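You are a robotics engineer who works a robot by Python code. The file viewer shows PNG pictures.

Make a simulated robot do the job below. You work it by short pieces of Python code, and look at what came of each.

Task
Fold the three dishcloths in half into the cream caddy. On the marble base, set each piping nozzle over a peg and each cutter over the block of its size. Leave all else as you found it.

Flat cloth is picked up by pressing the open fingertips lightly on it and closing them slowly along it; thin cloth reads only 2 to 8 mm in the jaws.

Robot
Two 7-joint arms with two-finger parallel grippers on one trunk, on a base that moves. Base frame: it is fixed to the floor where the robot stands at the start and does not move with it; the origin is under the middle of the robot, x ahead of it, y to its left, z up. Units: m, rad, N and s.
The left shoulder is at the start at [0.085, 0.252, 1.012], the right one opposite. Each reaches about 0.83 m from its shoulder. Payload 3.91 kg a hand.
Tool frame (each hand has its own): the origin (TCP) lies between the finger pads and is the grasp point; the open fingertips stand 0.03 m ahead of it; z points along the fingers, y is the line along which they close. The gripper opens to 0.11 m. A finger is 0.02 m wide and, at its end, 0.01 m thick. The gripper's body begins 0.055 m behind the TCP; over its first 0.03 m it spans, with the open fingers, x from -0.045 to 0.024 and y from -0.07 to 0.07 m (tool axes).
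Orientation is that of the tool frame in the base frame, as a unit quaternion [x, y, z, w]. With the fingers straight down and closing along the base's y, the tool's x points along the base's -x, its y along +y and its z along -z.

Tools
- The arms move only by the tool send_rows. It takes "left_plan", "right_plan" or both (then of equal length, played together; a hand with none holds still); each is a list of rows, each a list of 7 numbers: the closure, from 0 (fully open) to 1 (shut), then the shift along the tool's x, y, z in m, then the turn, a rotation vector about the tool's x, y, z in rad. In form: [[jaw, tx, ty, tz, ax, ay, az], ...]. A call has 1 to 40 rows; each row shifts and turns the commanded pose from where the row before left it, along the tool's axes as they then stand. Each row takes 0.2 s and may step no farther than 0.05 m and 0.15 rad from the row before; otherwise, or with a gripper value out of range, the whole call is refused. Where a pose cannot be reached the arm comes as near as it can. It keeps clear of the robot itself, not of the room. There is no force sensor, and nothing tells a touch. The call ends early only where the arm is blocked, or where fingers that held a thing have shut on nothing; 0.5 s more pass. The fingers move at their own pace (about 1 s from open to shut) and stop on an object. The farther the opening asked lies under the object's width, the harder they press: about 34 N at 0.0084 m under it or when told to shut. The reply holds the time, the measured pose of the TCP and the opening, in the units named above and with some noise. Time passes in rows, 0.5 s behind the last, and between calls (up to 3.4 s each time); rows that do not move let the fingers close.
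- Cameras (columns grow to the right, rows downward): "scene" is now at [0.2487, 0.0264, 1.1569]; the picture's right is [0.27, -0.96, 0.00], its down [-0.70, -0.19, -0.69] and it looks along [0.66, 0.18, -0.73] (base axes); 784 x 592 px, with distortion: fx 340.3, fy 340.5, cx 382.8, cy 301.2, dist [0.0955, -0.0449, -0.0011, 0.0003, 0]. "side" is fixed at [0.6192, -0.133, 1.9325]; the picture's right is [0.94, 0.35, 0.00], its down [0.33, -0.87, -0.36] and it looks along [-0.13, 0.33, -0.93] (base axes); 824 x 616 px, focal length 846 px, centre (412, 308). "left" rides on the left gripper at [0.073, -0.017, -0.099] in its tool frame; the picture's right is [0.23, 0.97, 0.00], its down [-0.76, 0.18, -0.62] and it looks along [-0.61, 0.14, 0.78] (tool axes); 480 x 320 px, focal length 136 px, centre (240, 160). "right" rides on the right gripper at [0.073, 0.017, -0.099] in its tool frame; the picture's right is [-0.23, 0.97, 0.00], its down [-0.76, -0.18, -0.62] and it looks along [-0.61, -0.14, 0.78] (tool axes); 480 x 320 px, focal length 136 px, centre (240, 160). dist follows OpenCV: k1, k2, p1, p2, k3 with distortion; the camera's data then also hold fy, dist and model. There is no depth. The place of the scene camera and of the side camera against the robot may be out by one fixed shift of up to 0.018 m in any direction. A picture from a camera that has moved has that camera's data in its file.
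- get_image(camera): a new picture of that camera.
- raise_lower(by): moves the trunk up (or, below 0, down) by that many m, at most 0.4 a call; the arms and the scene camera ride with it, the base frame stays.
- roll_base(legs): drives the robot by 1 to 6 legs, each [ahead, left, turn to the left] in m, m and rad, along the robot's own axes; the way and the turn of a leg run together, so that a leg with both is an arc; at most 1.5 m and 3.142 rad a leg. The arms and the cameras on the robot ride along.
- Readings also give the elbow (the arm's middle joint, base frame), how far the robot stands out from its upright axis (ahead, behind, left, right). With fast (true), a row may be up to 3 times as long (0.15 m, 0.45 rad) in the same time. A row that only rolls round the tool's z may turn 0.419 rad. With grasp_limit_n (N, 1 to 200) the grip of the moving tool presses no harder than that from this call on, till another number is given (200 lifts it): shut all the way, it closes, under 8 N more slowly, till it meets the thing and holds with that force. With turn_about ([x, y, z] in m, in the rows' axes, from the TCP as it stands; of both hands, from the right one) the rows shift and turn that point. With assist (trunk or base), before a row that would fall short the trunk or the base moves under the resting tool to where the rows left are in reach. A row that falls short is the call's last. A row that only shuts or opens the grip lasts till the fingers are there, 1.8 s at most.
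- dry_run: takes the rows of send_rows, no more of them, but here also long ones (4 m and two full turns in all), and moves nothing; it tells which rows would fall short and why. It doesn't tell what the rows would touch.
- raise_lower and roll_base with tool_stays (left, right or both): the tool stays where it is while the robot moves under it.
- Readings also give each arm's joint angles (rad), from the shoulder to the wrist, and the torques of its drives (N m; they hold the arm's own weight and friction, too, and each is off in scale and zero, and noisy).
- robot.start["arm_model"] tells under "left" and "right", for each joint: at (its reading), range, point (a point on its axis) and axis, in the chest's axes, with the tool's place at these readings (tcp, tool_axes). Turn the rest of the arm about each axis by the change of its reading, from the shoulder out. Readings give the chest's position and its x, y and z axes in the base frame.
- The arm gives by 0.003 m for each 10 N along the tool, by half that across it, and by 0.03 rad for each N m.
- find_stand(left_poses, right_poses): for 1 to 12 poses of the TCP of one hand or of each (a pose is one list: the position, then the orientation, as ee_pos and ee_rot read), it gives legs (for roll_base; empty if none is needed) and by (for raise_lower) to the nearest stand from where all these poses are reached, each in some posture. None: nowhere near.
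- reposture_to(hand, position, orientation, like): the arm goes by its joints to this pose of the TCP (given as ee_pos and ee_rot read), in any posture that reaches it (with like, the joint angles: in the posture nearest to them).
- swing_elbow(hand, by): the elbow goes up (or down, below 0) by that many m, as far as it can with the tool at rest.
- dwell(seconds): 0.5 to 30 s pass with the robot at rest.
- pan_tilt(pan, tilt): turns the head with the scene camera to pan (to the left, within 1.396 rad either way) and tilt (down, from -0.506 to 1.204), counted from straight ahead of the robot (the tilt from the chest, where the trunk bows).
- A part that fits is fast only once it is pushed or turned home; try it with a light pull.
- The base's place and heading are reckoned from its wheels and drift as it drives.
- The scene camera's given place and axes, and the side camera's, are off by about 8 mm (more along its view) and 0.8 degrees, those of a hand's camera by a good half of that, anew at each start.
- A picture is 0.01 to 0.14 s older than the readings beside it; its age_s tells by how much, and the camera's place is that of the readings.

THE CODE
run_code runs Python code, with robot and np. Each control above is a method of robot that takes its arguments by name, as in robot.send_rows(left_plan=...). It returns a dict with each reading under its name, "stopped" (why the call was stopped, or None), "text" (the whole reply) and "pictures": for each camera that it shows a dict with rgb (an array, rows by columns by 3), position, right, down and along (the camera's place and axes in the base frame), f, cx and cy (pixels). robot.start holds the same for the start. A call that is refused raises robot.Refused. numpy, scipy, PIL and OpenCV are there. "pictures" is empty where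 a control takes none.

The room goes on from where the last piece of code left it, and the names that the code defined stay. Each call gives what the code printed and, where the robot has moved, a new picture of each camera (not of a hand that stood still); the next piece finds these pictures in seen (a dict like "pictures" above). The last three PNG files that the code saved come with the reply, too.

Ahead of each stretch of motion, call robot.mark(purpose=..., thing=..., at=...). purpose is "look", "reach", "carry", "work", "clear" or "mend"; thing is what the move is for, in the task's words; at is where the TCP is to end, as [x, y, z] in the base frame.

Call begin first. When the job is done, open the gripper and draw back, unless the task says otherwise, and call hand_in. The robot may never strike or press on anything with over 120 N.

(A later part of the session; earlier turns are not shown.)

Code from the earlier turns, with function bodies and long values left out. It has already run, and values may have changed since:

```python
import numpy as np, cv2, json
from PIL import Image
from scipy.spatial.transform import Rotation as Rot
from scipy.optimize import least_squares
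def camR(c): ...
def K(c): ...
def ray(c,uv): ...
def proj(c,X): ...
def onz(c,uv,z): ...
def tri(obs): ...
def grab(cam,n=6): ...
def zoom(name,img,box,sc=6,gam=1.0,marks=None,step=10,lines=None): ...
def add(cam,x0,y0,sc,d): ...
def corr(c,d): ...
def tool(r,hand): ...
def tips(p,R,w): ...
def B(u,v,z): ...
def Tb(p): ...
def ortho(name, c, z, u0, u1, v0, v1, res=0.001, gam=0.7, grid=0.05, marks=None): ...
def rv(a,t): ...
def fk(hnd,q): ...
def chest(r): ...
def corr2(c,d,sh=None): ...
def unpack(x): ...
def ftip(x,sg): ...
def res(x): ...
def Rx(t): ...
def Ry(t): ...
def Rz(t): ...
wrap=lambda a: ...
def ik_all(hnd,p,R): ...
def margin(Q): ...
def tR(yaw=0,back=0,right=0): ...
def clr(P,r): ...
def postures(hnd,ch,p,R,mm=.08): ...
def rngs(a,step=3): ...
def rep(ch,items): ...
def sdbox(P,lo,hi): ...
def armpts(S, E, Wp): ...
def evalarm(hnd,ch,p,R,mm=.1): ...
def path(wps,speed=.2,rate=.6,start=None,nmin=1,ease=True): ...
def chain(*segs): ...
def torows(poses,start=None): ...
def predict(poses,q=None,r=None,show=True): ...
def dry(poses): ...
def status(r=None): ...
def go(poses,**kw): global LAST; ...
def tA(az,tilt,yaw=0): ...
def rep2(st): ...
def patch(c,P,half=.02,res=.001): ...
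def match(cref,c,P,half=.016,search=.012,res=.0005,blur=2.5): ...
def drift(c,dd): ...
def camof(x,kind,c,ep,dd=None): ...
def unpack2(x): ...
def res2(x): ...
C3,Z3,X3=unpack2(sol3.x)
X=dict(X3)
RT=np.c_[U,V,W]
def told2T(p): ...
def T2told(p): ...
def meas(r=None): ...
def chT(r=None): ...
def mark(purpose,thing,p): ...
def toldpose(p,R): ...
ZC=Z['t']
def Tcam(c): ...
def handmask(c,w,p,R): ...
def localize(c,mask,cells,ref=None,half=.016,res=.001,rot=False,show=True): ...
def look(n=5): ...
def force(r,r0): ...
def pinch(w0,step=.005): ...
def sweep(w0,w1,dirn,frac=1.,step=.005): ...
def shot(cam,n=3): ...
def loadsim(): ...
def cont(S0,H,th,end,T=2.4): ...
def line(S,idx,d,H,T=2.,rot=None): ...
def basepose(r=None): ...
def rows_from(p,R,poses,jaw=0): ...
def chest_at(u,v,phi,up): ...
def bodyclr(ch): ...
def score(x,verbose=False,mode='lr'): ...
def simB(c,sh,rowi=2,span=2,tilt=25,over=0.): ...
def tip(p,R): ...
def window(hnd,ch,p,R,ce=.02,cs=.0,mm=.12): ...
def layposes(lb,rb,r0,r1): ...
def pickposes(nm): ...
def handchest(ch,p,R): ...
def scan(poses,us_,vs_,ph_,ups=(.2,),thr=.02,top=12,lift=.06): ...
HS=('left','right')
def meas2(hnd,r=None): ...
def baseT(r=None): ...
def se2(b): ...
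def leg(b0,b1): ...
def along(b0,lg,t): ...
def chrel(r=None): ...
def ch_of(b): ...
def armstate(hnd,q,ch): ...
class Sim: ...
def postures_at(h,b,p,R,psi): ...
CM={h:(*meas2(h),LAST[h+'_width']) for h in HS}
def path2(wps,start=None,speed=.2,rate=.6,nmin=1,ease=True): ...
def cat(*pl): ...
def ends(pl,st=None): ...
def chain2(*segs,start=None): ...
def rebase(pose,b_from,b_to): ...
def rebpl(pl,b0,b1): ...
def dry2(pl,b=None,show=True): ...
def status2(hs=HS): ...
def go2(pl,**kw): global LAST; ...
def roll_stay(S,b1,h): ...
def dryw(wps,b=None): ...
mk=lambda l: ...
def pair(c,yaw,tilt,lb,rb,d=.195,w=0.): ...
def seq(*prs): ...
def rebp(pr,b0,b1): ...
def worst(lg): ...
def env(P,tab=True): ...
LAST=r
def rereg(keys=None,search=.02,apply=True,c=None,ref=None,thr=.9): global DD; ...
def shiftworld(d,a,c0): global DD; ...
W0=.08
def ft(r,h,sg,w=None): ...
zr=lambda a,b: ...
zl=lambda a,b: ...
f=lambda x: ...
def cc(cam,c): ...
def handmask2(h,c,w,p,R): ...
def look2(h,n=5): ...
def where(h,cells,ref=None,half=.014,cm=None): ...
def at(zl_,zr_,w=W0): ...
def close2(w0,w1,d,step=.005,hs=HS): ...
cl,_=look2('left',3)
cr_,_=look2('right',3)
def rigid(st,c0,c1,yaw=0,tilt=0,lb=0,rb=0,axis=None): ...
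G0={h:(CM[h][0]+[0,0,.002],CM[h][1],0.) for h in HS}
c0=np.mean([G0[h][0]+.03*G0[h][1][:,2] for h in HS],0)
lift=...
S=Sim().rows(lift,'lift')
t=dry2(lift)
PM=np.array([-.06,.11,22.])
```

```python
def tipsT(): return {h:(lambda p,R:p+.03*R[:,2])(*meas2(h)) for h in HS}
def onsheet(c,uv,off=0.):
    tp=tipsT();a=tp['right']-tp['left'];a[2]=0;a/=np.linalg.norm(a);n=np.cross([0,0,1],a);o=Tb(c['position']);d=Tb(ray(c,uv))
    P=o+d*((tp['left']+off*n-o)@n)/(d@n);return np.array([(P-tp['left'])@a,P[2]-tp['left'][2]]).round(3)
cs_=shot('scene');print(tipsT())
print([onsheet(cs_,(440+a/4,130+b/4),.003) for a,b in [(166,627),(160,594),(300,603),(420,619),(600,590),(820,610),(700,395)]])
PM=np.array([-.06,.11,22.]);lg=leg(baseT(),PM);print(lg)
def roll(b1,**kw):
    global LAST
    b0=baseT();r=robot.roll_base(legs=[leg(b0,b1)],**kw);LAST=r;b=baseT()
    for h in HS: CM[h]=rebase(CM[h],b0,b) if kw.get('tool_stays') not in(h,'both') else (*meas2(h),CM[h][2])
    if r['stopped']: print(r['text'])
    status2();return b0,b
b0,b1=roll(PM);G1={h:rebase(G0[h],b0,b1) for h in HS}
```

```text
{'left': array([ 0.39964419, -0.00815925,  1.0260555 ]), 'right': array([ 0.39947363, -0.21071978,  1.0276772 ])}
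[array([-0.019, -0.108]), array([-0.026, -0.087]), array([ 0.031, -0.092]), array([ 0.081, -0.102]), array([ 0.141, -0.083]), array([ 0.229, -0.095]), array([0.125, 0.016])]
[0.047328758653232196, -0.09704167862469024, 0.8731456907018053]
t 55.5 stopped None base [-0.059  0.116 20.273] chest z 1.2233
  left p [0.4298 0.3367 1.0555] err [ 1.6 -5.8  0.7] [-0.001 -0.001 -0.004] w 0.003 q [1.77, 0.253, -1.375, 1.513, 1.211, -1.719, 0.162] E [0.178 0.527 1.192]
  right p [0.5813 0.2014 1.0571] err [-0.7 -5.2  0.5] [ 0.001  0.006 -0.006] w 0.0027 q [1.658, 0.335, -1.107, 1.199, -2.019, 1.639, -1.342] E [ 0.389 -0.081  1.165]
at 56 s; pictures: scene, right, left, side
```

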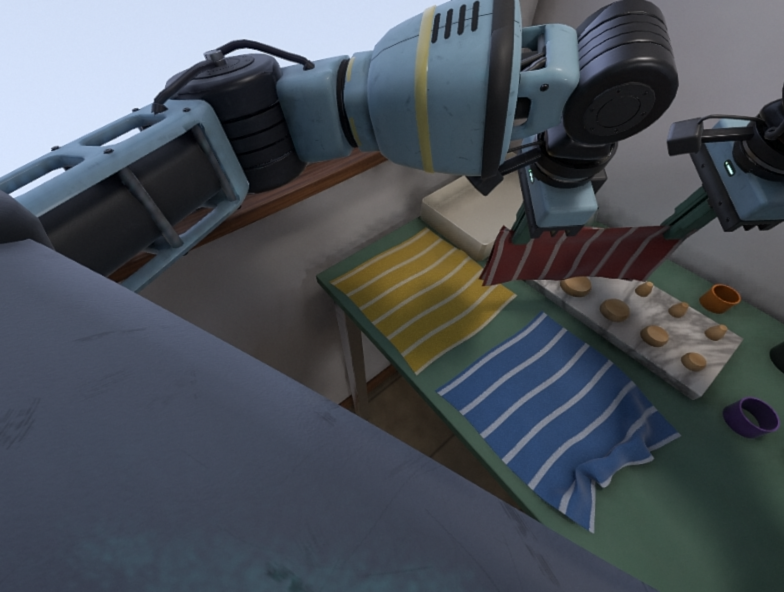

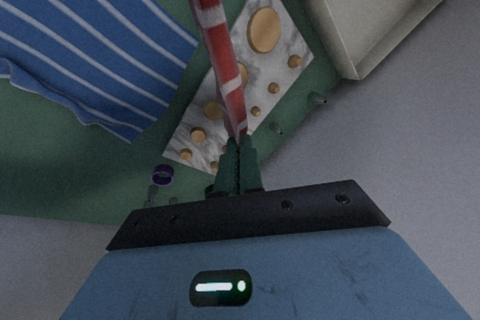

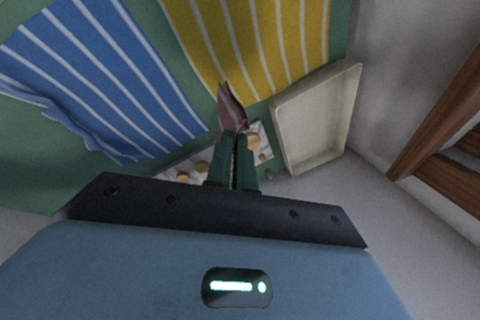

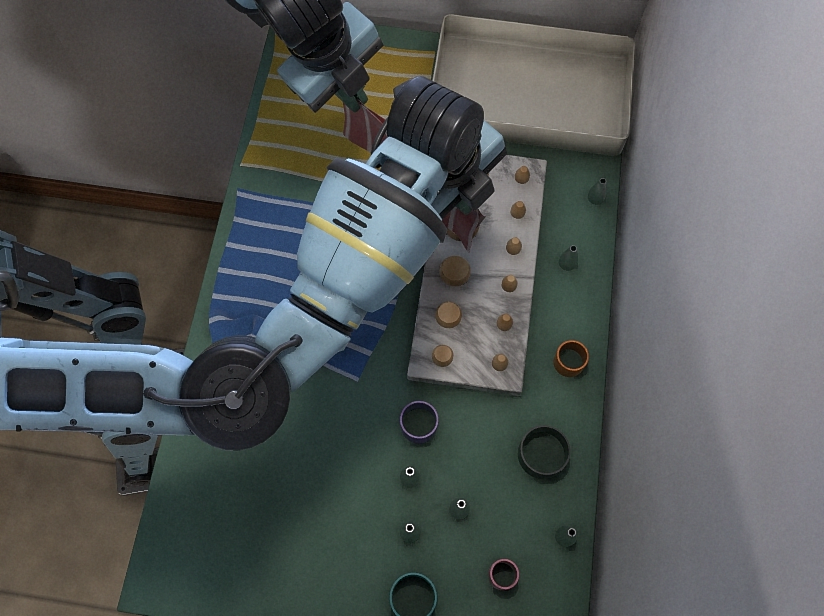

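```python
for h in HS: CM[h]=(*meas2(h),0.)
CHR=chrel()
SD3=shot('side')
rereg(search=.03,thr=.85);rereg();print(baseT(),CHR)
def spacing(): tp=tipsT();return np.linalg.norm(tp['right']-tp['left'])
print(spacing())
D=.2005
def layplan(stp,lb,rb,t0,t1,d=D,uc=.648):
    return path2(seq(pair((uc,.585,.985),0,t0,lb,rb,d),pair((uc,.585,.955),0,t0,lb,rb,d),pair((uc,.54,.91),0,(t0+t1)/2,lb,rb,d),pair((uc,.495,.867),0,t1,lb,rb,d)),start=stp,speed=.1)
for PC in (np.array([.075,.165,39.]),np.array([.07,.16,41.]),np.array([.06,.17,41.])):
  for lb,rb,t0,t1 in ((10,16,36,26),(12,20,40,26)):
    carry=pair((.635,.53,1.03),0,t0-4,lb,rb,D);pl=path2(seq(rebp(carry,PC,baseT())),speed=.12,rate=.4)
    S=Sim().rows(pl,'');w1=worst(S.last);S.roll(PC,'');w2=worst(S.last);bc=min(a['body'] for a in S.last);lp=layplan(carry,lb,rb,t0,t1);S.rows(lp,'');w3=worst(S.last)
    print(PC,lb,rb,t0,np.round([w1[:4],w2[:4],w3[:4]],3).tolist(),'body %.3f'%bc,'q4 min %.2f'%min(a['right']['q'][3] for a in S.last),dry2(cat(pl,rebpl(lp,PC,baseT())),show=False)[:200])
```

```text
n 15 shift mm [ 0.2 19.4] at [0.47 0.19] turn deg 1.94 median res 0.83 
n 13 shift mm [0.5 0. ] at [0.46 0.18] turn deg 0.13 median res 0.51 
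[-0.05502361  0.11622555 22.34127422] (array([ 0.01510284, -0.00177602,  1.2233    ]), array([[ 9.57329304e-01,  4.70854636e-03,  2.88932115e-01],
       [-4.59395840e-03,  1.00002634e+00, -1.35391459e-03],
       [-2.88900000e-01, -1.00000000e-04,  9.57400000e-01]]))
0.2029906015207965
[ 0.075  0.165 39.   ] 10 16 36 [[0.065, 0.116, 0.029, 0.254], [0.032, 0.051, 0.029, 0.254], [0.024, 0.022, 0.026, 0.217]] body 0.025 q4 min 0.25 every row is in reach
[ 0.075  0.165 39.   ] 12 20 40 [[0.064, 0.124, 0.027, 0.25], [0.032, 0.058, 0.028, 0.25], [0.025, 0.026, 0.027, 0.275]] body 0.025 q4 min 0.59 every row is in reach
[ 0.07  0.16 41.  ] 10 16 36 [[0.067, 0.106, 0.029, 0.288], [0.049, 0.051, 0.029, 0.29], [0.024, 0.021, 0.028, 0.214]] body 0.026 q4 min 0.31 every row is in reach
[ 0.07  0.16 41.  ] 12 20 40 [[0.066, 0.115, 0.027, 0.288], [0.047, 0.058, 0.028, 0.288], [0.03, 0.026, 0.027, 0.244]] body 0.026 q4 min 0.62 every row is in reach
[ 0.06  0.17 41.  ] 10 16 36 [[0.068, 0.099, 0.029, 0.282], [0.053, 0.051, 0.029, 0.282], [0.024, 0.021, 0.027, 0.157]] body 0.036 q4 min 0.33 every row is in reach
[ 0.06  0.17 41.  ] 12 20 40 [[0.066, 0.108, 0.027, 0.289], [0.051, 0.058, 0.028, 0.289], [0.03, 0.026, 0.027, 0.189]] body 0.036 q4 min 0.63 every row is in reach
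at 57 s; pictures: scene, side
```

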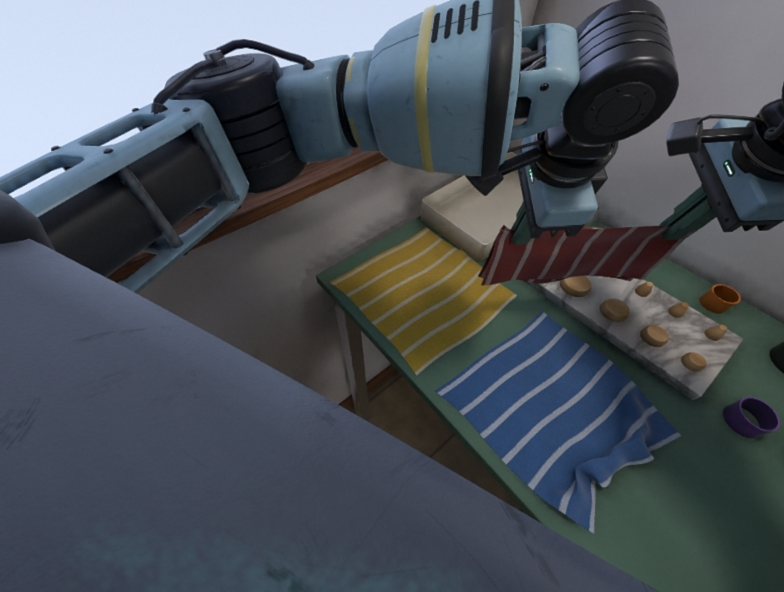

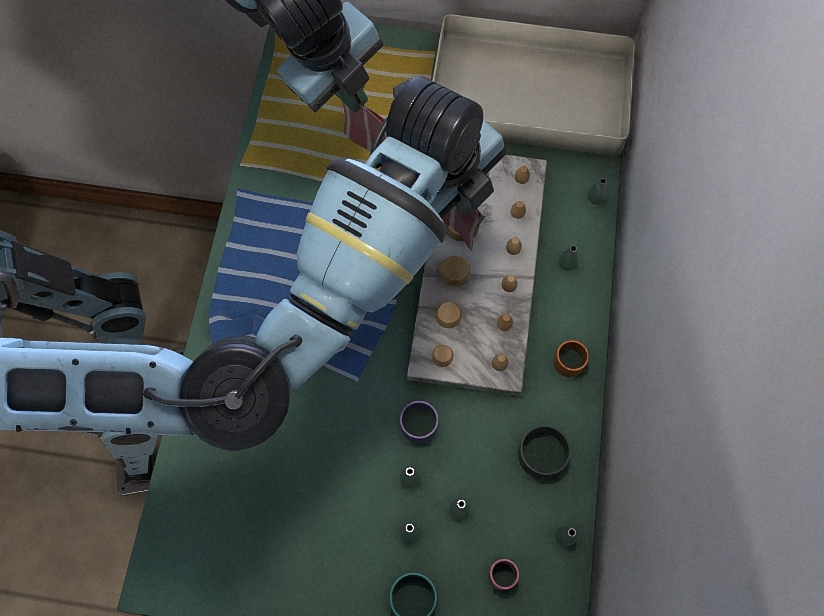

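```python
PC=np.array([.062,.17,41.]);lb,rb,t0,t1=12,20,40,26
carry=pair((.635,.53,1.04),0,t0-4,lb,rb,D);pl=path2(seq(rebp(carry,PC,baseT())),speed=.12,rate=.4)
S=Sim().rows(pl,'stretch');S.roll(PC);t=dry2(pl)
def roll(b1,**kw):
    global LAST,CHR
    b0=baseT();r=robot.roll_base(legs=[leg(b0,b1)],**kw);LAST=r;b=baseT()
    if r['stopped']: print(r['text'])
    else: shiftworld(np.zeros(3),np.radians(b[2]-b0[2])*.04,np.r_[b[:2],0])
    for h in HS: CM[h]=(*meas2(h),CM[h][2])
    CHR=chrel();status2()
if t.startswith('every'):
    mark('carry','red dishcloth',(.55,.49,.90));go2(pl);roll(PC)
```

```text
stretch: gap 0.027 body 0.181 err 0.000
   l arm 0.066 hand 0.222 chest 0.004 lim 0.28(j6) minz 1.056 | p [0.497 0.292 1.064] E [0.21 0.42 1.21] q [ 1.84 -0.11 -1.55  1.18  0.89 -1.72  0.45]
   r arm 0.170 hand 0.110 chest 0.058 lim 0.40(j6) minz 1.058 | p [0.683 0.229 1.063] E [ 0.4  -0.09  1.15] q [ 1.61  0.4  -1.09  1.11 -2.18  1.12 -1.68]
roll: gap 0.028 body 0.034 err 0.000
   l arm 0.049 hand 0.116 chest 0.004 lim 0.28(j6) minz 1.064 | p [0.529 0.513 1.064] E [0.22 0.55 1.21] q [ 1.84 -0.11 -1.55  1.18  0.89 -1.72  0.45]
   r arm 0.098 hand 0.058 chest 0.064 lim 0.69(j5) minz 1.063 | p [0.725 0.513 1.063] E [0.56 0.12 1.15] q [ 1.61  0.4  -1.09  1.11 -2.18  1.12 -1.68]
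8 rows: every row is in reach
t 58.7 stopped None base [-0.055  0.116 22.341] chest z 1.2233
  left p [0.4982 0.2917 1.0639] err [1.5 0.  0.2] [-0.001 -0.005 -0.004] w 0.003 q [1.831, -0.105, -1.536, 1.185, 0.876, -1.724, 0.447] E [0.211 0.424 1.208]
  right p [0.6817 0.2301 1.0631] err [-1.3  0.6  0.3] [0.    0.002 0.01 ] w 0.0029 q [1.611, 0.403, -1.094, 1.11, -2.162, 1.114, -1.689] E [ 0.399 -0.088  1.152]
t 60.7 stopped None base [ 0.057  0.164 40.754] chest z 1.2232
  left p [0.5273 0.5079 1.0641] err [0. 0. 0.] [0. 0. 0.] w 0.003 q [1.831, -0.106, -1.536, 1.185, 0.874, -1.724, 0.447] E [0.213 0.543 1.208]
  right p [0.7216 0.5075 1.0631] err [0. 0. 0.] [0. 0. 0.] w 0.0027 q [1.611, 0.403, -1.094, 1.108, -2.164, 1.112, -1.689] E [0.554 0.118 1.152]
at 61 s; pictures: scene, right, left, side
```

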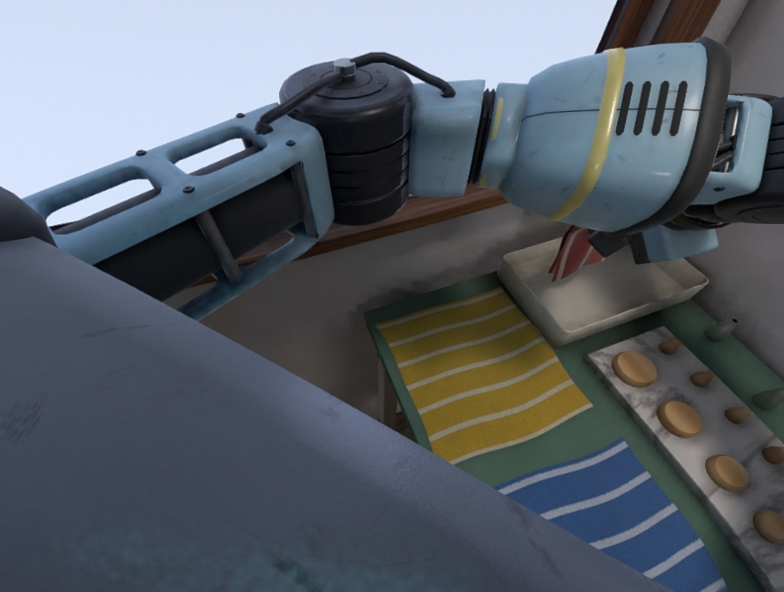

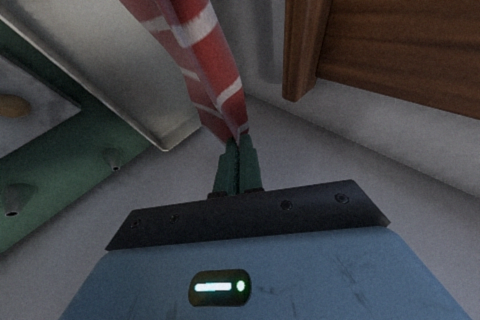

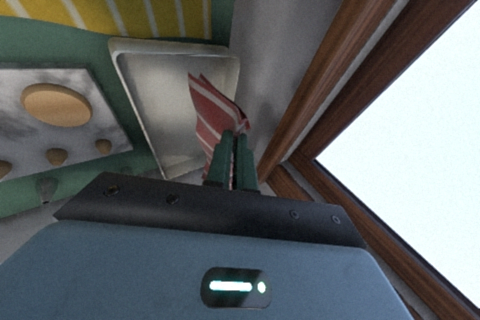

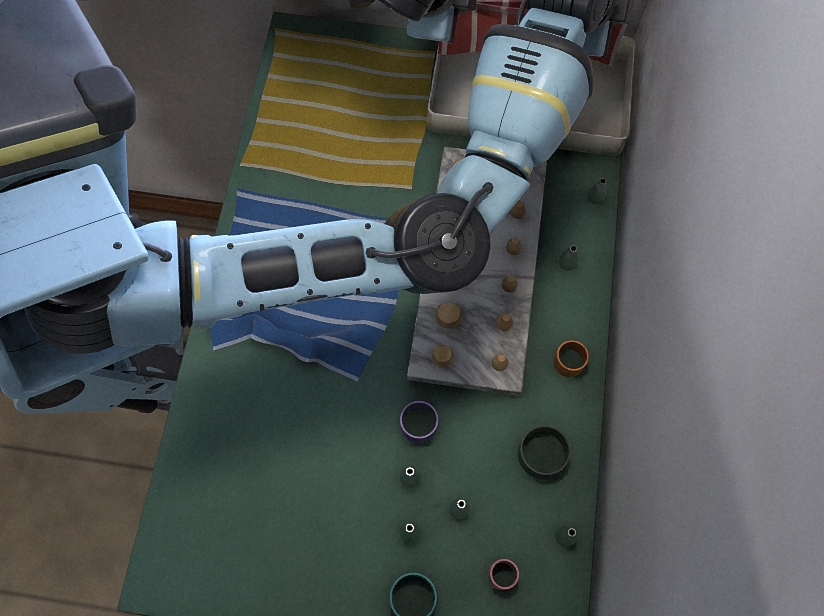

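```python
SD4=shot('side',5)
ortho('a.png',SD4,ZC,.22,.54,.30,.64,.0004,grid=.02)
rereg(search=.025,thr=.85);print(baseT(),tipsT(),spacing())
cs_=shot('scene');cl=shot('left');cr_=shot('right')
RIM=np.array([(.508,.431),(.794,.431),(.794,.609),(.508,.609),(.508,.431)])
def poly(c,P,z,n=12):
    Q=np.concatenate([np.linspace(a,b,n) for a,b in zip(P,P[1:])]);Pw=np.c_[Q,np.full(len(Q),z)]@RT.T
    Pw=Pw[(Pw-c['position'])@c['along']>.02];return proj(c,Pw)
Image.fromarray(np.vstack([zoom(None,cl['rgb'],(80,20,300,200),4,.6,lines=[poly(cl,RIM,.903)]),zoom(None,cs_['rgb'],(495,200,715,360),4,.6,lines=[poly(cs_,RIM,.903)])])).save('b.png')
zoom('c.png',SD4['rgb'],(410,0,650,170),5,.6)
```

```text
n 9 shift mm [3.1 0.2] at [0.53 0.33] turn deg -0.38 median res 0.42 ['m_fl', 'm_nl', 't_b1', 't_b2', 't_b3', 't_bfl', 't_y5', 't_y6', 't_yfr']
[ 0.05905235  0.16775624 40.37296507] {'left': array([0.53824666, 0.52528858, 1.0404523 ]), 'right': array([0.73611948, 0.52300051, 1.0403201 ])} 0.197886095348736
at 62 s; pictures: a.png, b.png, c.png
```

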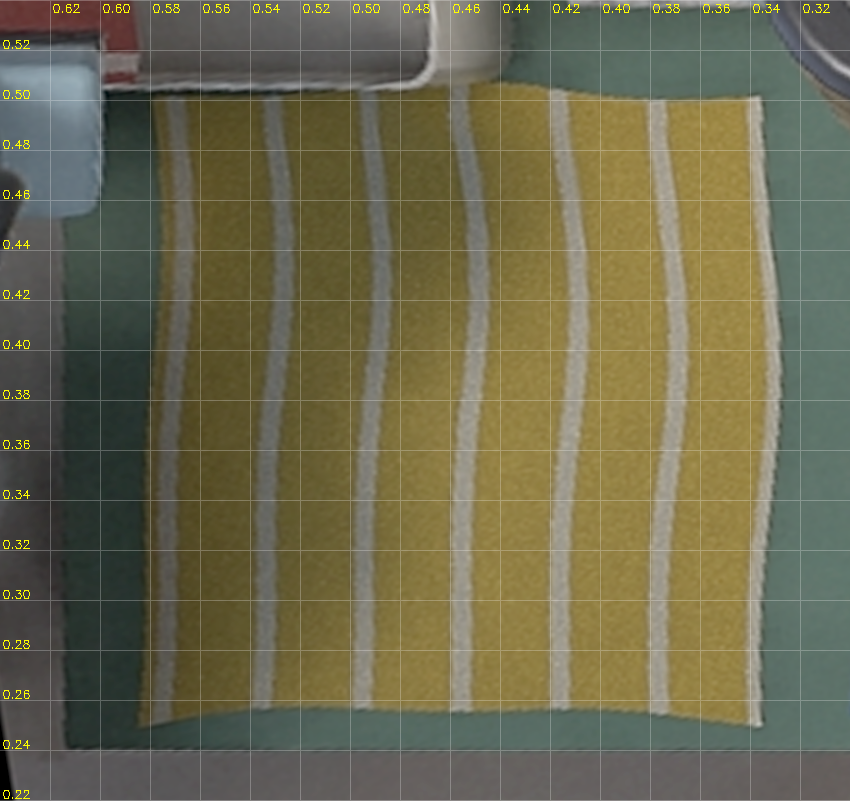

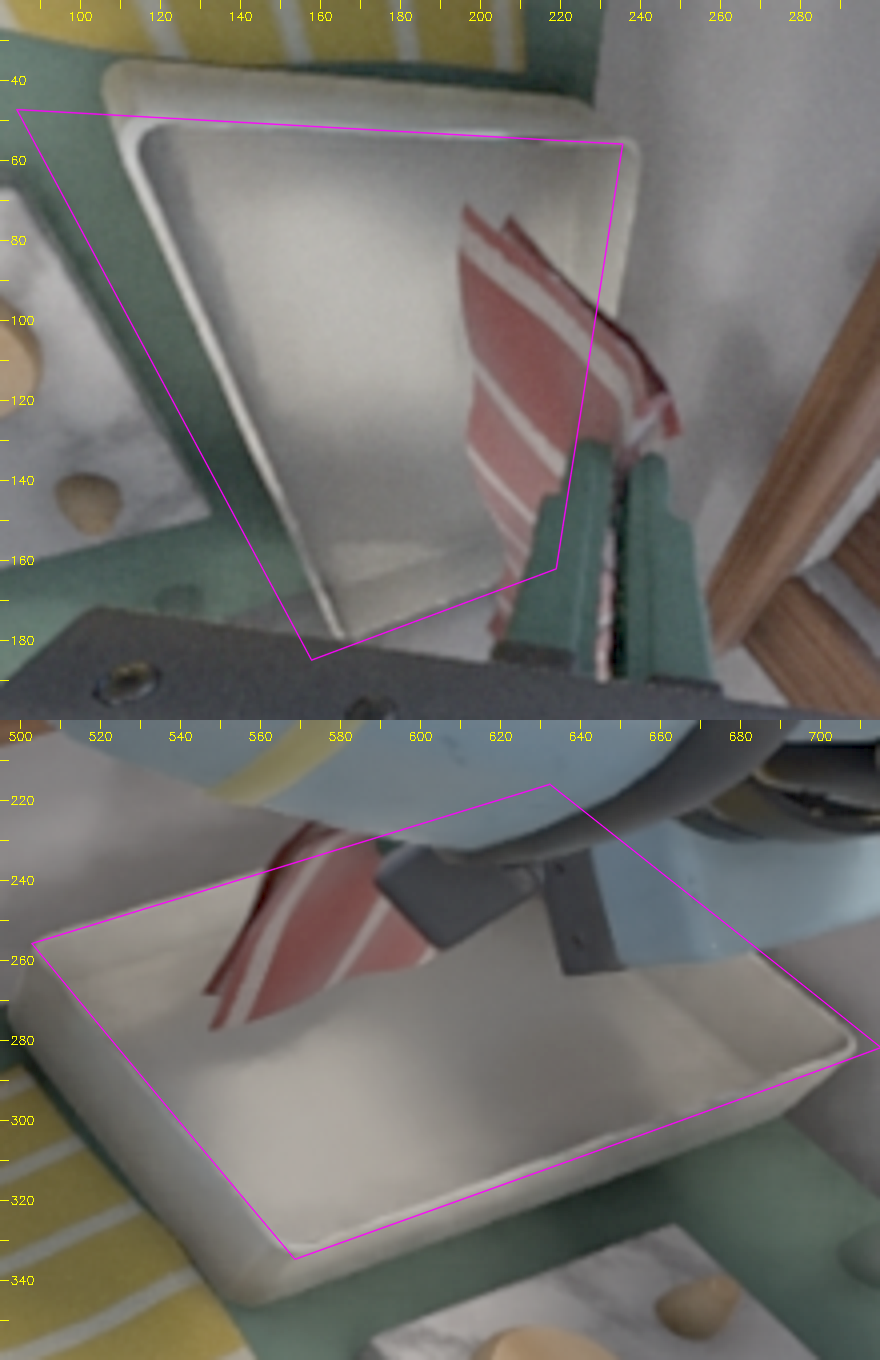

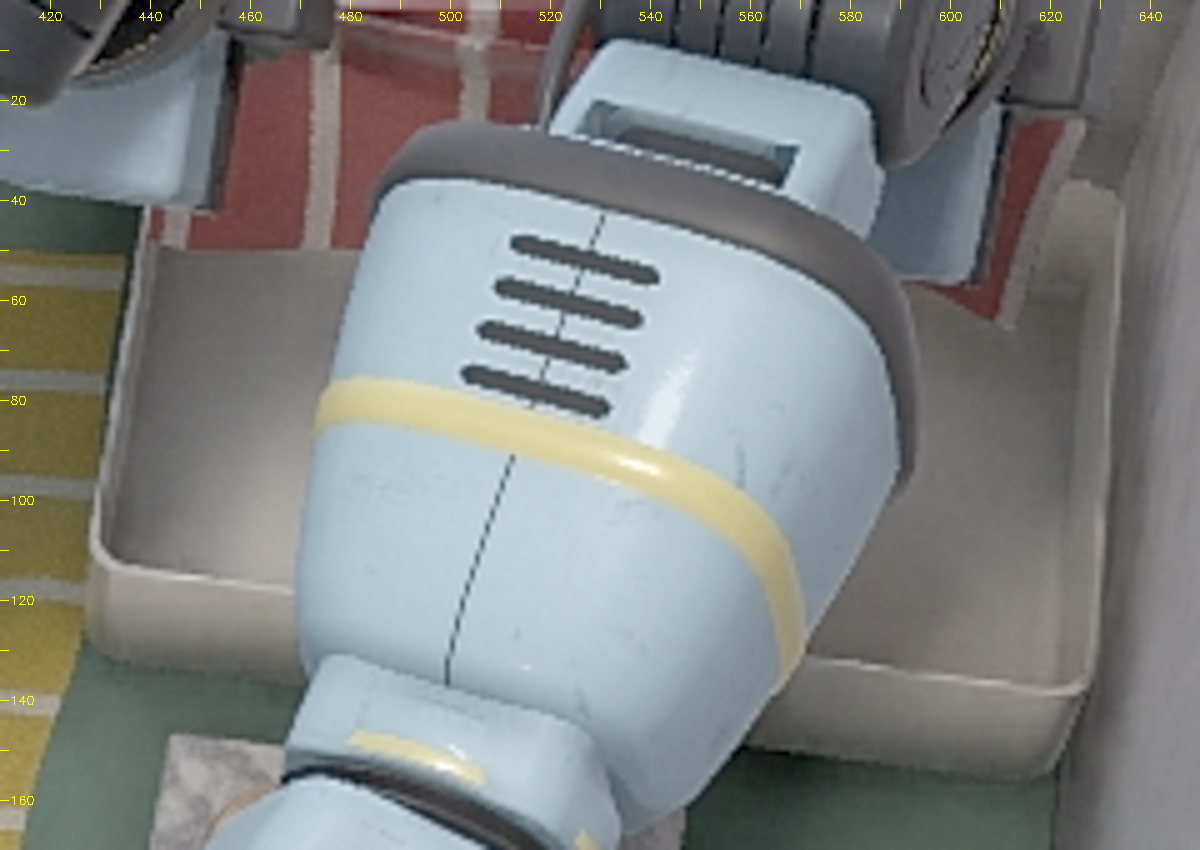

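```python
print(Tb(cl['position']),Tb(cl['along']),Tb(cl['right']),cl['age_s'],cl['f'])
marks=[X[k] for k in X if k[0] in 'mbpn' or k in('t_yfl','t_y5','t_y6','t_yfr')]
zoom('a.png',cl['rgb'],(0,0,320,220),4,.6,lines=[poly(cl,RIM,.903),poly(cl,RIM,.85)],marks=proj(cl,marks))
zoom('b.png',cr_['rgb'],(0,0,320,260),4,.5,lines=[poly(cr_,RIM,.903)],marks=proj(cr_,[m for m in marks if (m-cr_['position'])@cr_['along']>.02]))
```

```text
[0.44166314 0.45503513 1.12127215] [ 0.76421936  0.48366709 -0.42672995] [-0.21204747  0.81322312  0.54199769] 0.091 135.7
at 62 s; pictures: a.png, b.png
```

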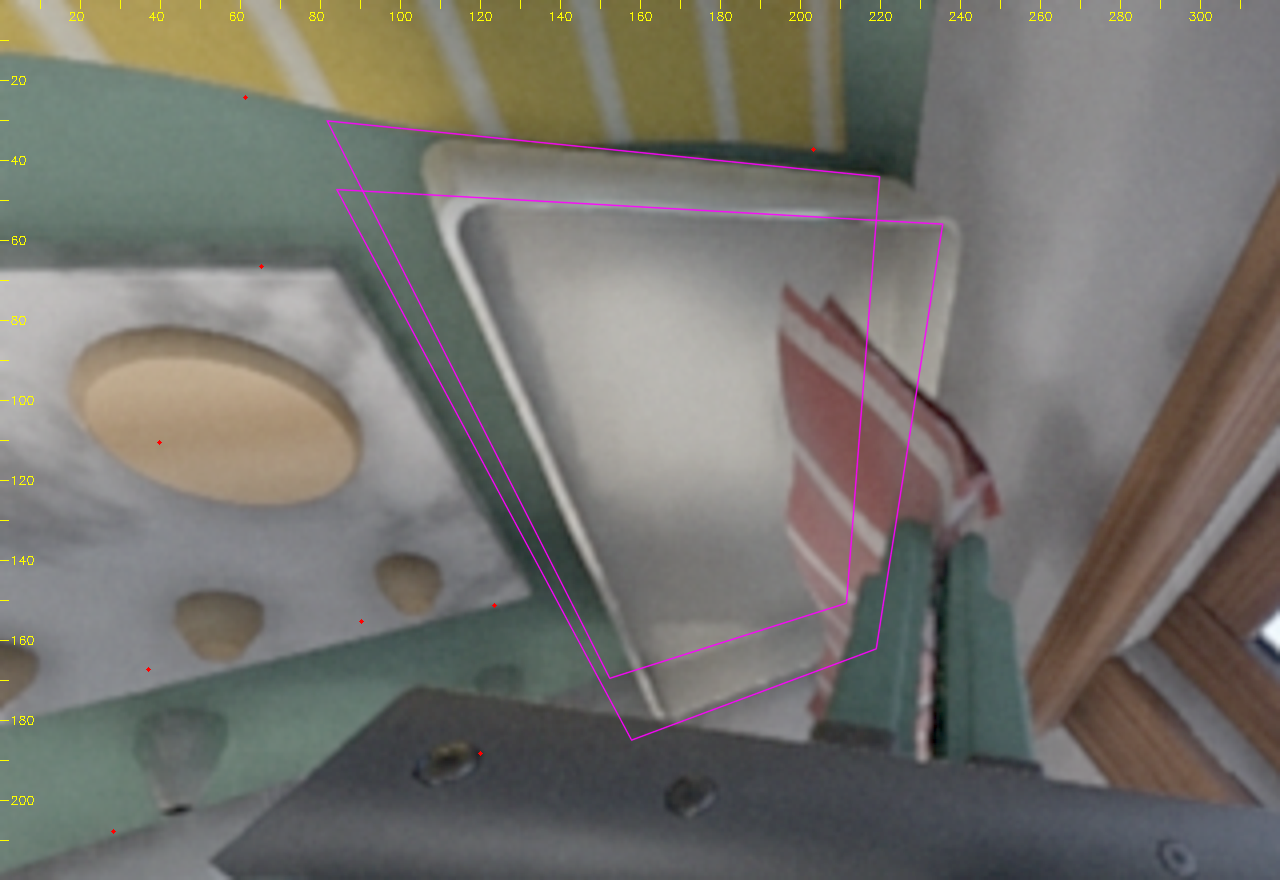

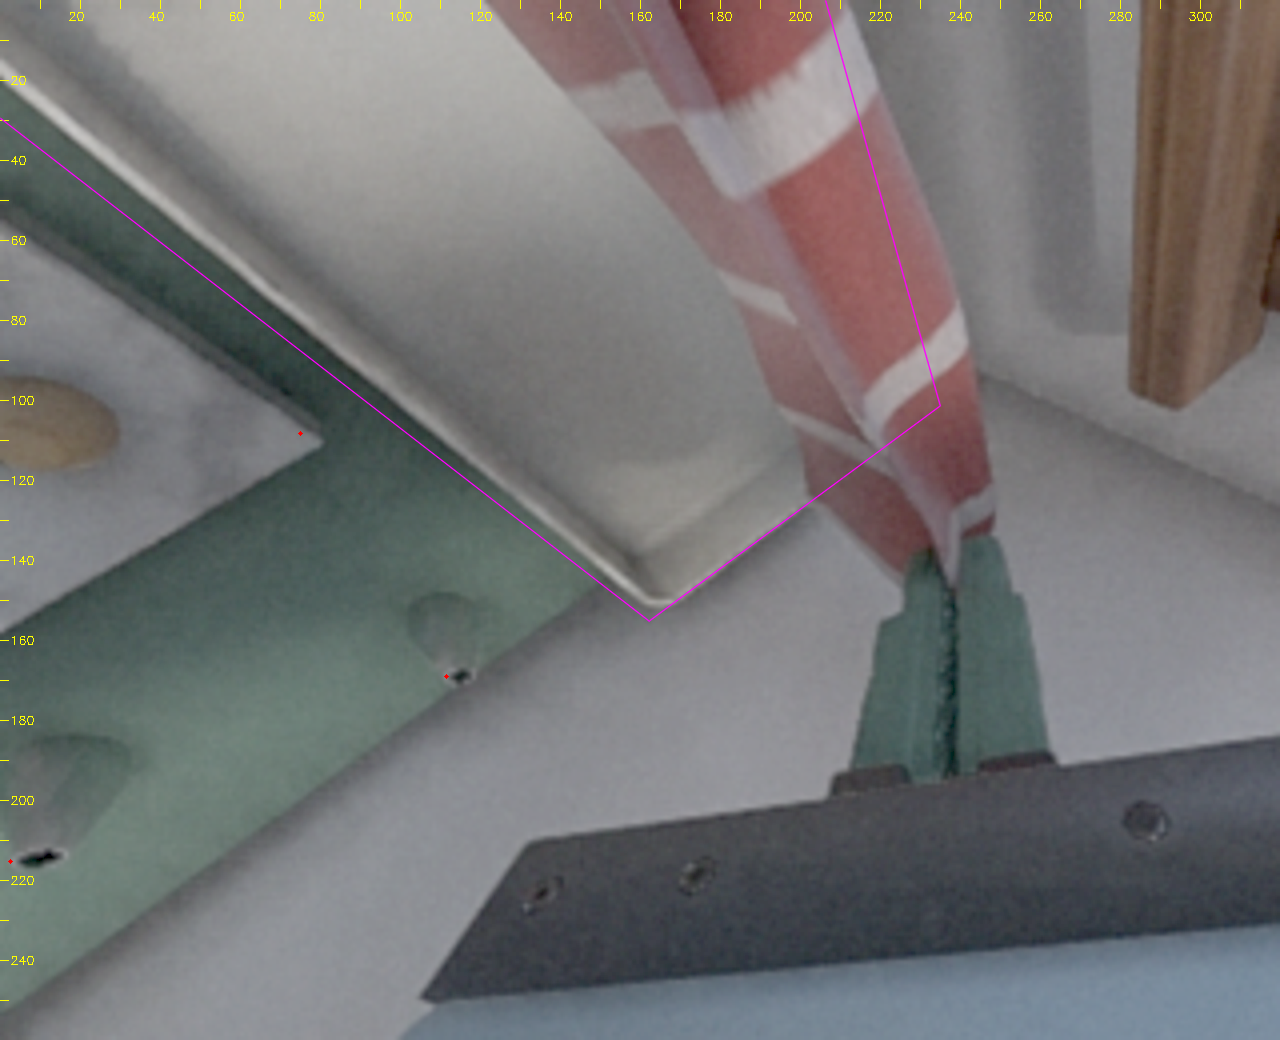

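```python
for h,y in(('left',-.017),('right',.017)):
    raw,_=grab(h,1);p,R=tool(LAST,h);print(h,(raw['position']-p)@R,camR(raw)@R)
print(meas2('left'))
def pnp(c,obs,sr=.015,sp=.02):
    def cam(x):
        c2=dict(c);c2['position']=c['position']+RT@x[:3];Rr=Rot.from_rotvec(RT@x[3:]).as_matrix()
        for k in('right','down','along'):c2[k]=Rr@c[k]
        return c2
    f=lambda x:np.r_[np.concatenate([(proj(cam(x),P)-uv)/.6 for P,uv in obs]),x[:3]/sp,x[3:]/sr]
    so=least_squares(f,np.zeros(6),loss='soft_l1');print('cam true-told mm',(so.x[:3]*1e3).round(1),'turn',so.x[3:].round(4),'res',(so.fun[:-6]*.6).round(1));return cam(so.x)
def tipoff(h,c,c2):
    p,R=meas2(h);t=RT@(p+.03*R[:,2]);Rr=camR(c2).T@camR(c);return Tb(c2['position']+Rr@(t-c['position'])-t)
z4=lambda a,b:np.array([a/4,b/4])
c2=pnp(cl,[(X['m_nl'],z4(335,266)),(X['m_fl'],z4(535,596)),(X['n_5'],z4(177,809)),(X['t_yfl'],z4(846,151)),(X['t_y5'],z4(323,106)),(X['t_y6'],z4(91,63)),(X['p_6'],z4(412,601)),(X['p_5'],z4(218,646))]);print('left tip',tipoff('left',cl,c2).round(4));cl2=c2
c2=pnp(cr_,[(X['m_fl'],z4(323,442)),(X['n_6'],z4(460,677)),(X['n_5'],z4(41,858))],sr=.01);print('right tip',tipoff('right',cr_,c2).round(4));cr2=c2
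```

```text
left [ 0.07334005 -0.01637389 -0.09777542] [[ 0.22794986  0.9736989  -0.00260417]
 [-0.76134476  0.17661269 -0.62382793]
 [-0.60698341  0.14418106  0.78156669]]
right [ 0.07242067  0.0175956  -0.0980505 ] [[-2.26627820e-01  9.73949608e-01 -5.57950433e-04]
 [-7.65133615e-01 -1.78309852e-01 -6.18633646e-01]
 [-6.02725867e-01 -1.39748512e-01  7.85662760e-01]]
(array([0.53158835, 0.50807077, 1.0641    ]), array([[-0.9750055 ,  0.01025989,  0.2219437 ],
       [ 0.13913688,  0.80699981,  0.57392703],
       [-0.1732201 ,  0.59046256, -0.78825679]]))
cam true-told mm [  4.9 -10.    7.8] turn [-0.0164  0.024  -0.0078] res [ 0.2 -0.3 -0.4 -0.2  0.1 -0.6 -0.7  0.4  0.9  0.5 -0.6 -1.1  0.2  1.1
  0.1  0.5]
left tip [ 0.0035 -0.0121  0.0043]
cam true-told mm [-4.8 -1.5  1.5] turn [0.0006 0.0004 0.0005] res [-0.1  0.   0.1  0.1 -0.  -0.1]
right tip [-0.0048 -0.0014  0.0014]
at 62 s; pictures: none, as the robot has not moved
```

```python
P,e=tri([(cl2,z4(786,284)),(cs_,(495+210/4,200+(1029-720)/4)),(SD4,(410+148/5,248/5))]);print('near corner, right layer',Tb(P).round(4),e)
P,e=tri([(cl2,z4(829,296)),(cs_,(495+204/4,200+(994-720)/4))]);print('near corner, left layer',Tb(P).round(4),e)
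P,e=tri([(cr2,z4(808,497)),(SD4,(410+1012/5,330/5))]);print('far corner',Tb(P).round(4),e)
for nm,uv in (('near rim',(461,206)),):pass
P,e=tri([(cl2,z4(452,207)),(cs_,(495+298/4,200+(1250-720)/4)),(SD4,(410+103/5,560/5))]);print('caddy near right rim corner',Tb(P).round(4),e)
P,e=tri([(cr2,z4(660,603)),(cs_,(495+852/4,200+(1046-720)/4)),(SD4,(410+1080/5,688/5))]);print('caddy far right rim corner',Tb(P).round(4),e)
P,e=tri([(cr2,z4(1129,388)),(cl2,z4(1031,672))]);print('sill',Tb(P).round(4),e)
P,e=tri([(cr2,z4(1178,409)),(cl2,z4(1043,735)),(C3['s1'],(307,256))]);print('sill top front',Tb(P).round(4),e)
print(tipsT())
```

```text
near corner, right layer [0.515  0.5144 0.9424] [array([-1.2, -1.5]), array([0.2, 0.4]), array([ 1.1, -1.3])]
near corner, left layer [0.5171 0.5265 0.9504] [array([-0.1,  0. ]), array([-0.1, -0. ])]
far corner [0.7545 0.5154 0.9484] [array([0.9, 0.3]), array([-0.8,  0.9])]
caddy near right rim corner [0.5134 0.4363 0.8997] [array([-1.6,  0.4]), array([-1.2, -0.5]), array([0.3, 0.1])]
caddy far right rim corner [0.791  0.4376 0.8976] [array([0.2, 0.2]), array([-0.3, -0. ]), array([-0.3,  0.3])]
sill [0.8077 0.699  0.9641] [array([ 4.5, -1.9]), array([-2.8, -0.1])]
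sill top front [0.7581 0.6386 1.0341] [array([5.9, 0.4]), array([-2.9,  0.2]), array([-1.5,  1.3])]
{'left': array([0.53824666, 0.52528858, 1.0404523 ]), 'right': array([0.73611948, 0.52300051, 1.0403201 ])}
at 62 s; pictures: none, as the robot has not moved
```

```python
def pairc(c,tilt,lb,rb,d,dl=(0,0,0),dr=(0,0,0),w=0.):
    o=pair(c,0,tilt,lb,rb,d,w);o['left']=(o['left'][0]+dl,*o['left'][1:]);o['right']=(o['right'][0]+dr,*o['right'][1:]);return o
uc=.650;dd=.195;dl=np.array([0,.006,-.002])
pc_=lambda v,z,t,w=0.:pairc((uc,v,z),t,12,20,dd,dl,w=w)
down=path2(seq(pc_(.57,1.005,39),pc_(.587,.962,39)),speed=.09,rate=.4)
layp=path2(seq(pc_(.575,.938,37),pc_(.535,.897,32),pc_(.492,.866,26)),start=ends(down),speed=.07,rate=.4)
S=Sim().rows(down,'down').rows(layp,'lay');t=dry2(cat(down,layp))
if t.startswith('every'):
    go2(down)
    cl=shot('left');cr_=shot('right');cs_=shot('scene')
    Image.fromarray(np.vstack([zoom(None,cl['rgb'],(60,0,340,200),4,.6),zoom(None,cr_['rgb'],(60,0,340,200),4,.5)])).save('a.png')
```

```text
down: gap 0.020 body 0.037 err 0.000
   l arm 0.049 hand 0.022 chest 0.005 lim 0.29(j2) minz 0.983 | p [0.546 0.575 0.983] E [0.21 0.54 1.17] q [ 1.72 -0.1  -1.64  0.98  0.77 -1.52  0.38]
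   r arm 0.086 hand 0.023 chest 0.033 lim 0.52(j2) minz 0.984 | p [0.737 0.569 0.984] E [0.51 0.2  1.14] q [ 1.58  0.12 -1.09  0.58 -2.13  0.82 -1.91]
lay: gap 0.021 body 0.037 err 0.000
   l arm 0.052 hand 0.022 chest -0.007 lim 0.19(j2) minz 0.890 | p [0.546 0.485 0.89 ] E [0.22 0.5  1.12] q [ 1.55 -0.21 -1.61  0.89  0.81 -1.41  0.47]
   r arm 0.086 hand 0.024 chest 0.033 lim 0.52(j2) minz 0.891 | p [0.737 0.48  0.891] E [0.53 0.13 1.09] q [ 1.44  0.32 -1.19  0.86 -2.23  0.94 -1.81]
19 rows: every row is in reach
t 64.0 stopped None base [ 0.059  0.168 40.373] chest z 1.2232
  left p [0.5466 0.5747 0.9825] err [ 0.3  0.2 -0.3] [-0.004  0.001 -0.002] w 0.003 q [1.707, -0.096, -1.616, 0.981, 0.756, -1.522, 0.368] E [0.213 0.546 1.165]
  right p [0.7372 0.5696 0.9832] err [-0.   0.3 -0.7] [-0.001 -0.002  0.001] w 0.0027 q [1.585, 0.122, -1.1, 0.579, -2.124, 0.815, -1.913] E [0.507 0.197 1.139]
at 64 s; pictures: scene, right, left, side, a.png
```

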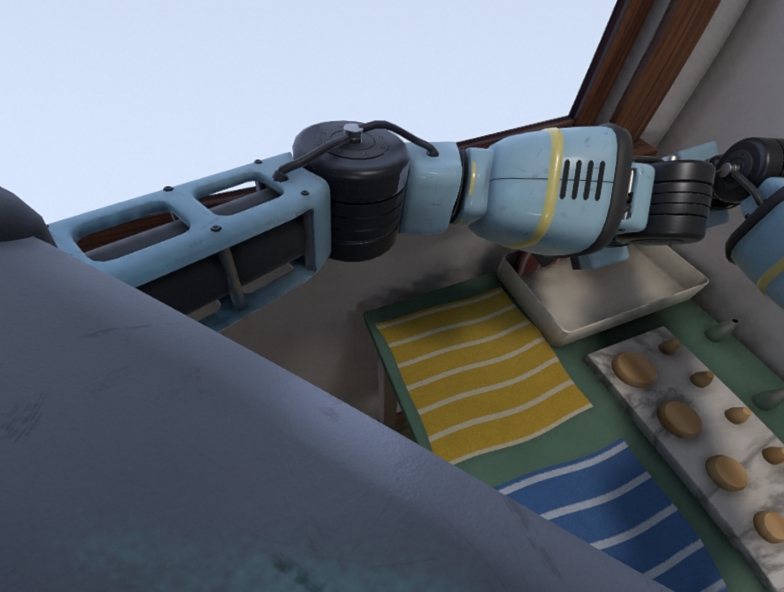

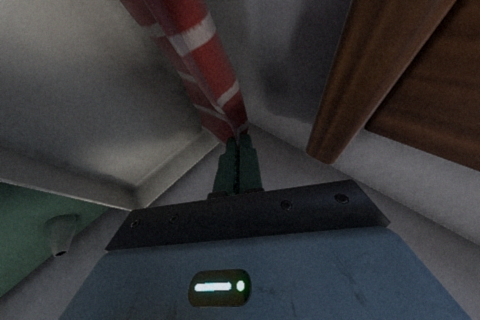

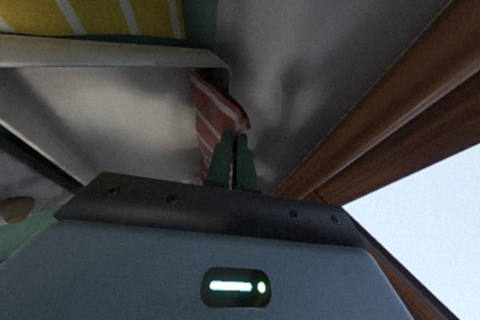

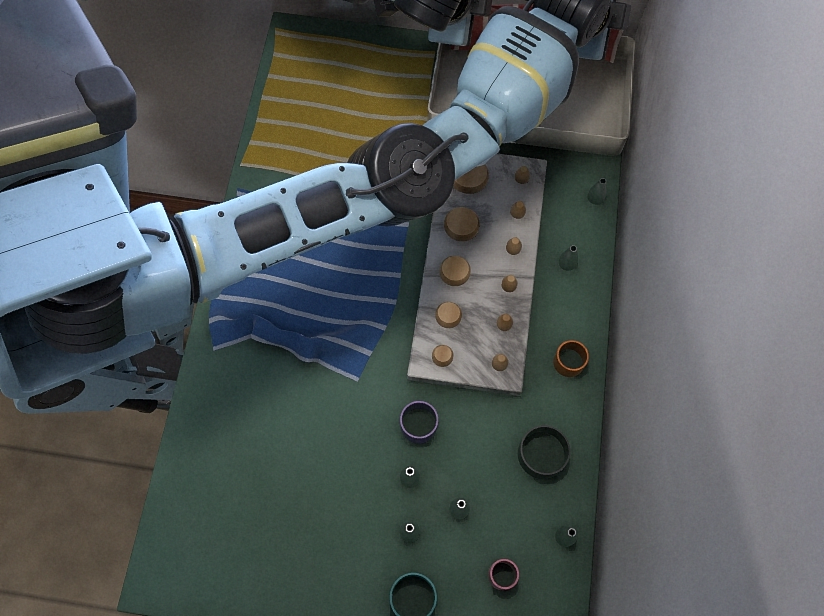

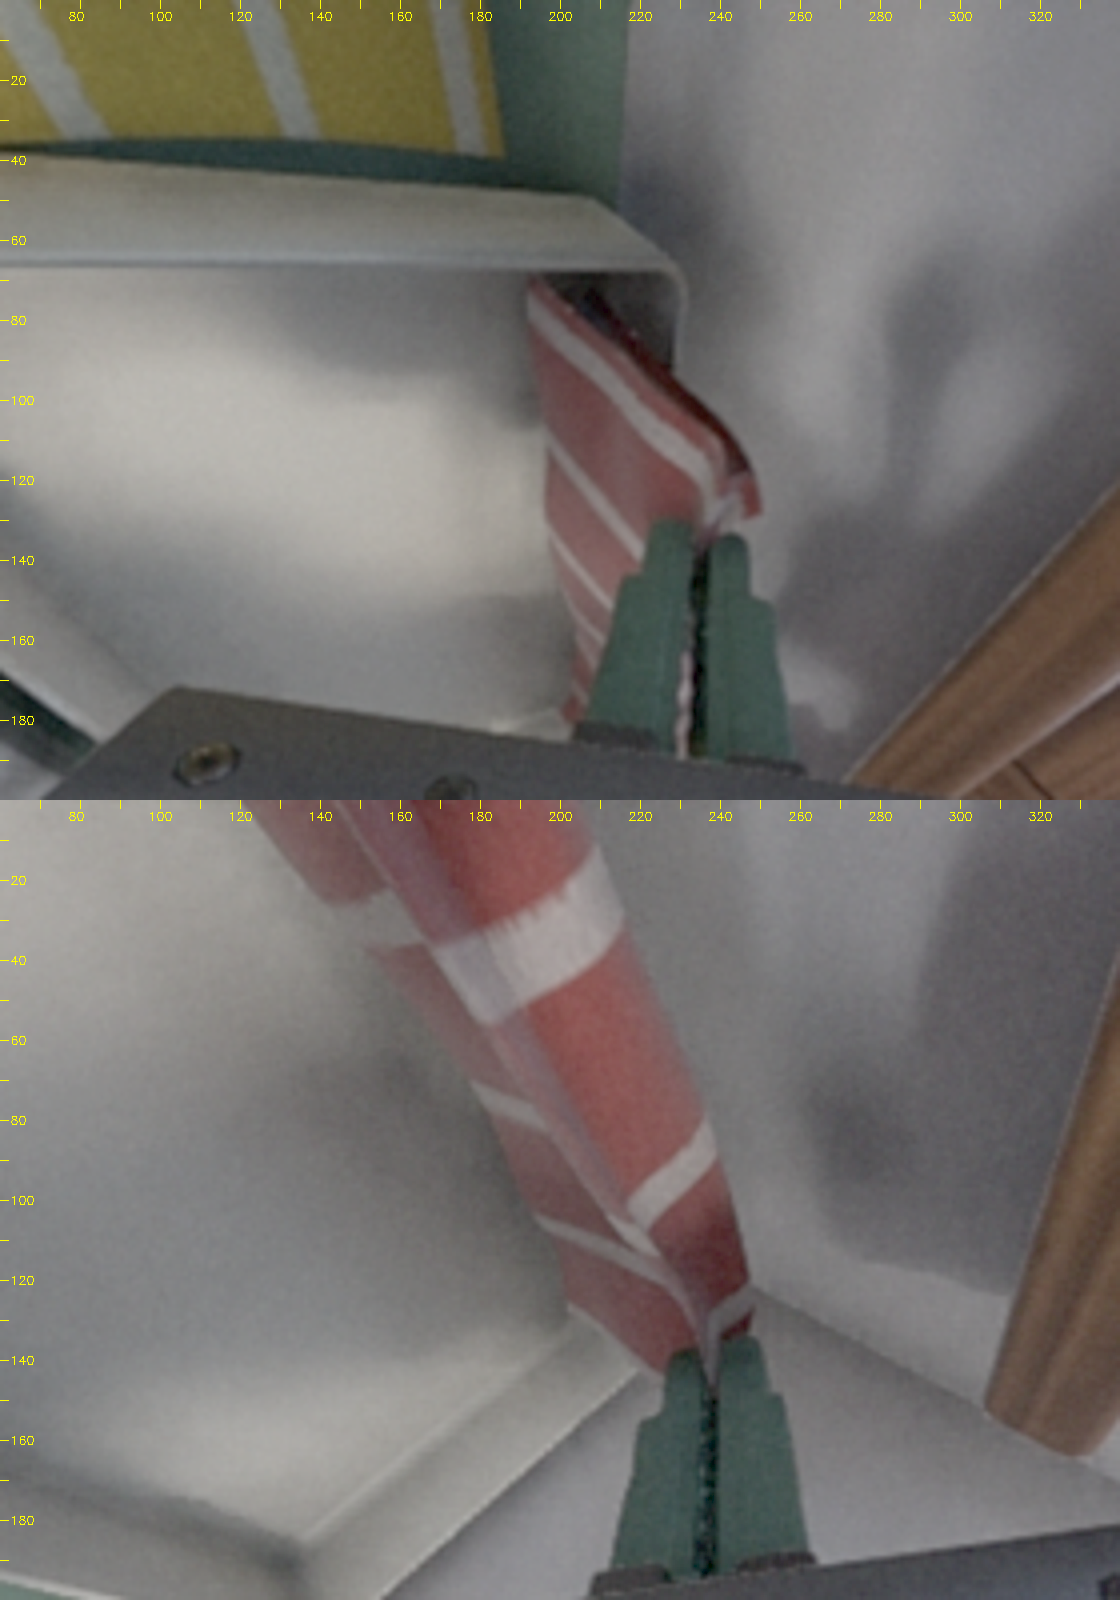

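```python
layp=path2(seq(pc_(.580,.942,37),pc_(.538,.898,32),pc_(.492,.867,26)),speed=.07,rate=.4)
go2(layp)
cl=shot('left');cr_=shot('right');cs_=shot('scene')
Image.fromarray(np.vstack([zoom(None,cl['rgb'],(100,0,400,200),4,.6),zoom(None,cr_['rgb'],(100,0,400,200),4,.5)])).save('a.png')
zoom('b.png',cs_['rgb'],(480,190,730,360),5,.6)
```

```text
t 67.0 stopped None base [ 0.059  0.168 40.373] chest z 1.2235
  left p [0.5472 0.4858 0.8914] err [1.  0.7 0. ] [-0.003 -0.    -0.003] w 0.003 q [1.545, -0.211, -1.599, 0.888, 0.801, -1.412, 0.457] E [0.22  0.504 1.117]
  right p [0.7373 0.48   0.8922] err [ 0.1  0.3 -0.1] [-0.     0.002 -0.001] w 0.0027 q [1.443, 0.328, -1.206, 0.862, -2.21, 0.939, -1.805] E [0.532 0.13  1.095]
at 67 s; pictures: scene, right, left, side, a.png, b.png
```

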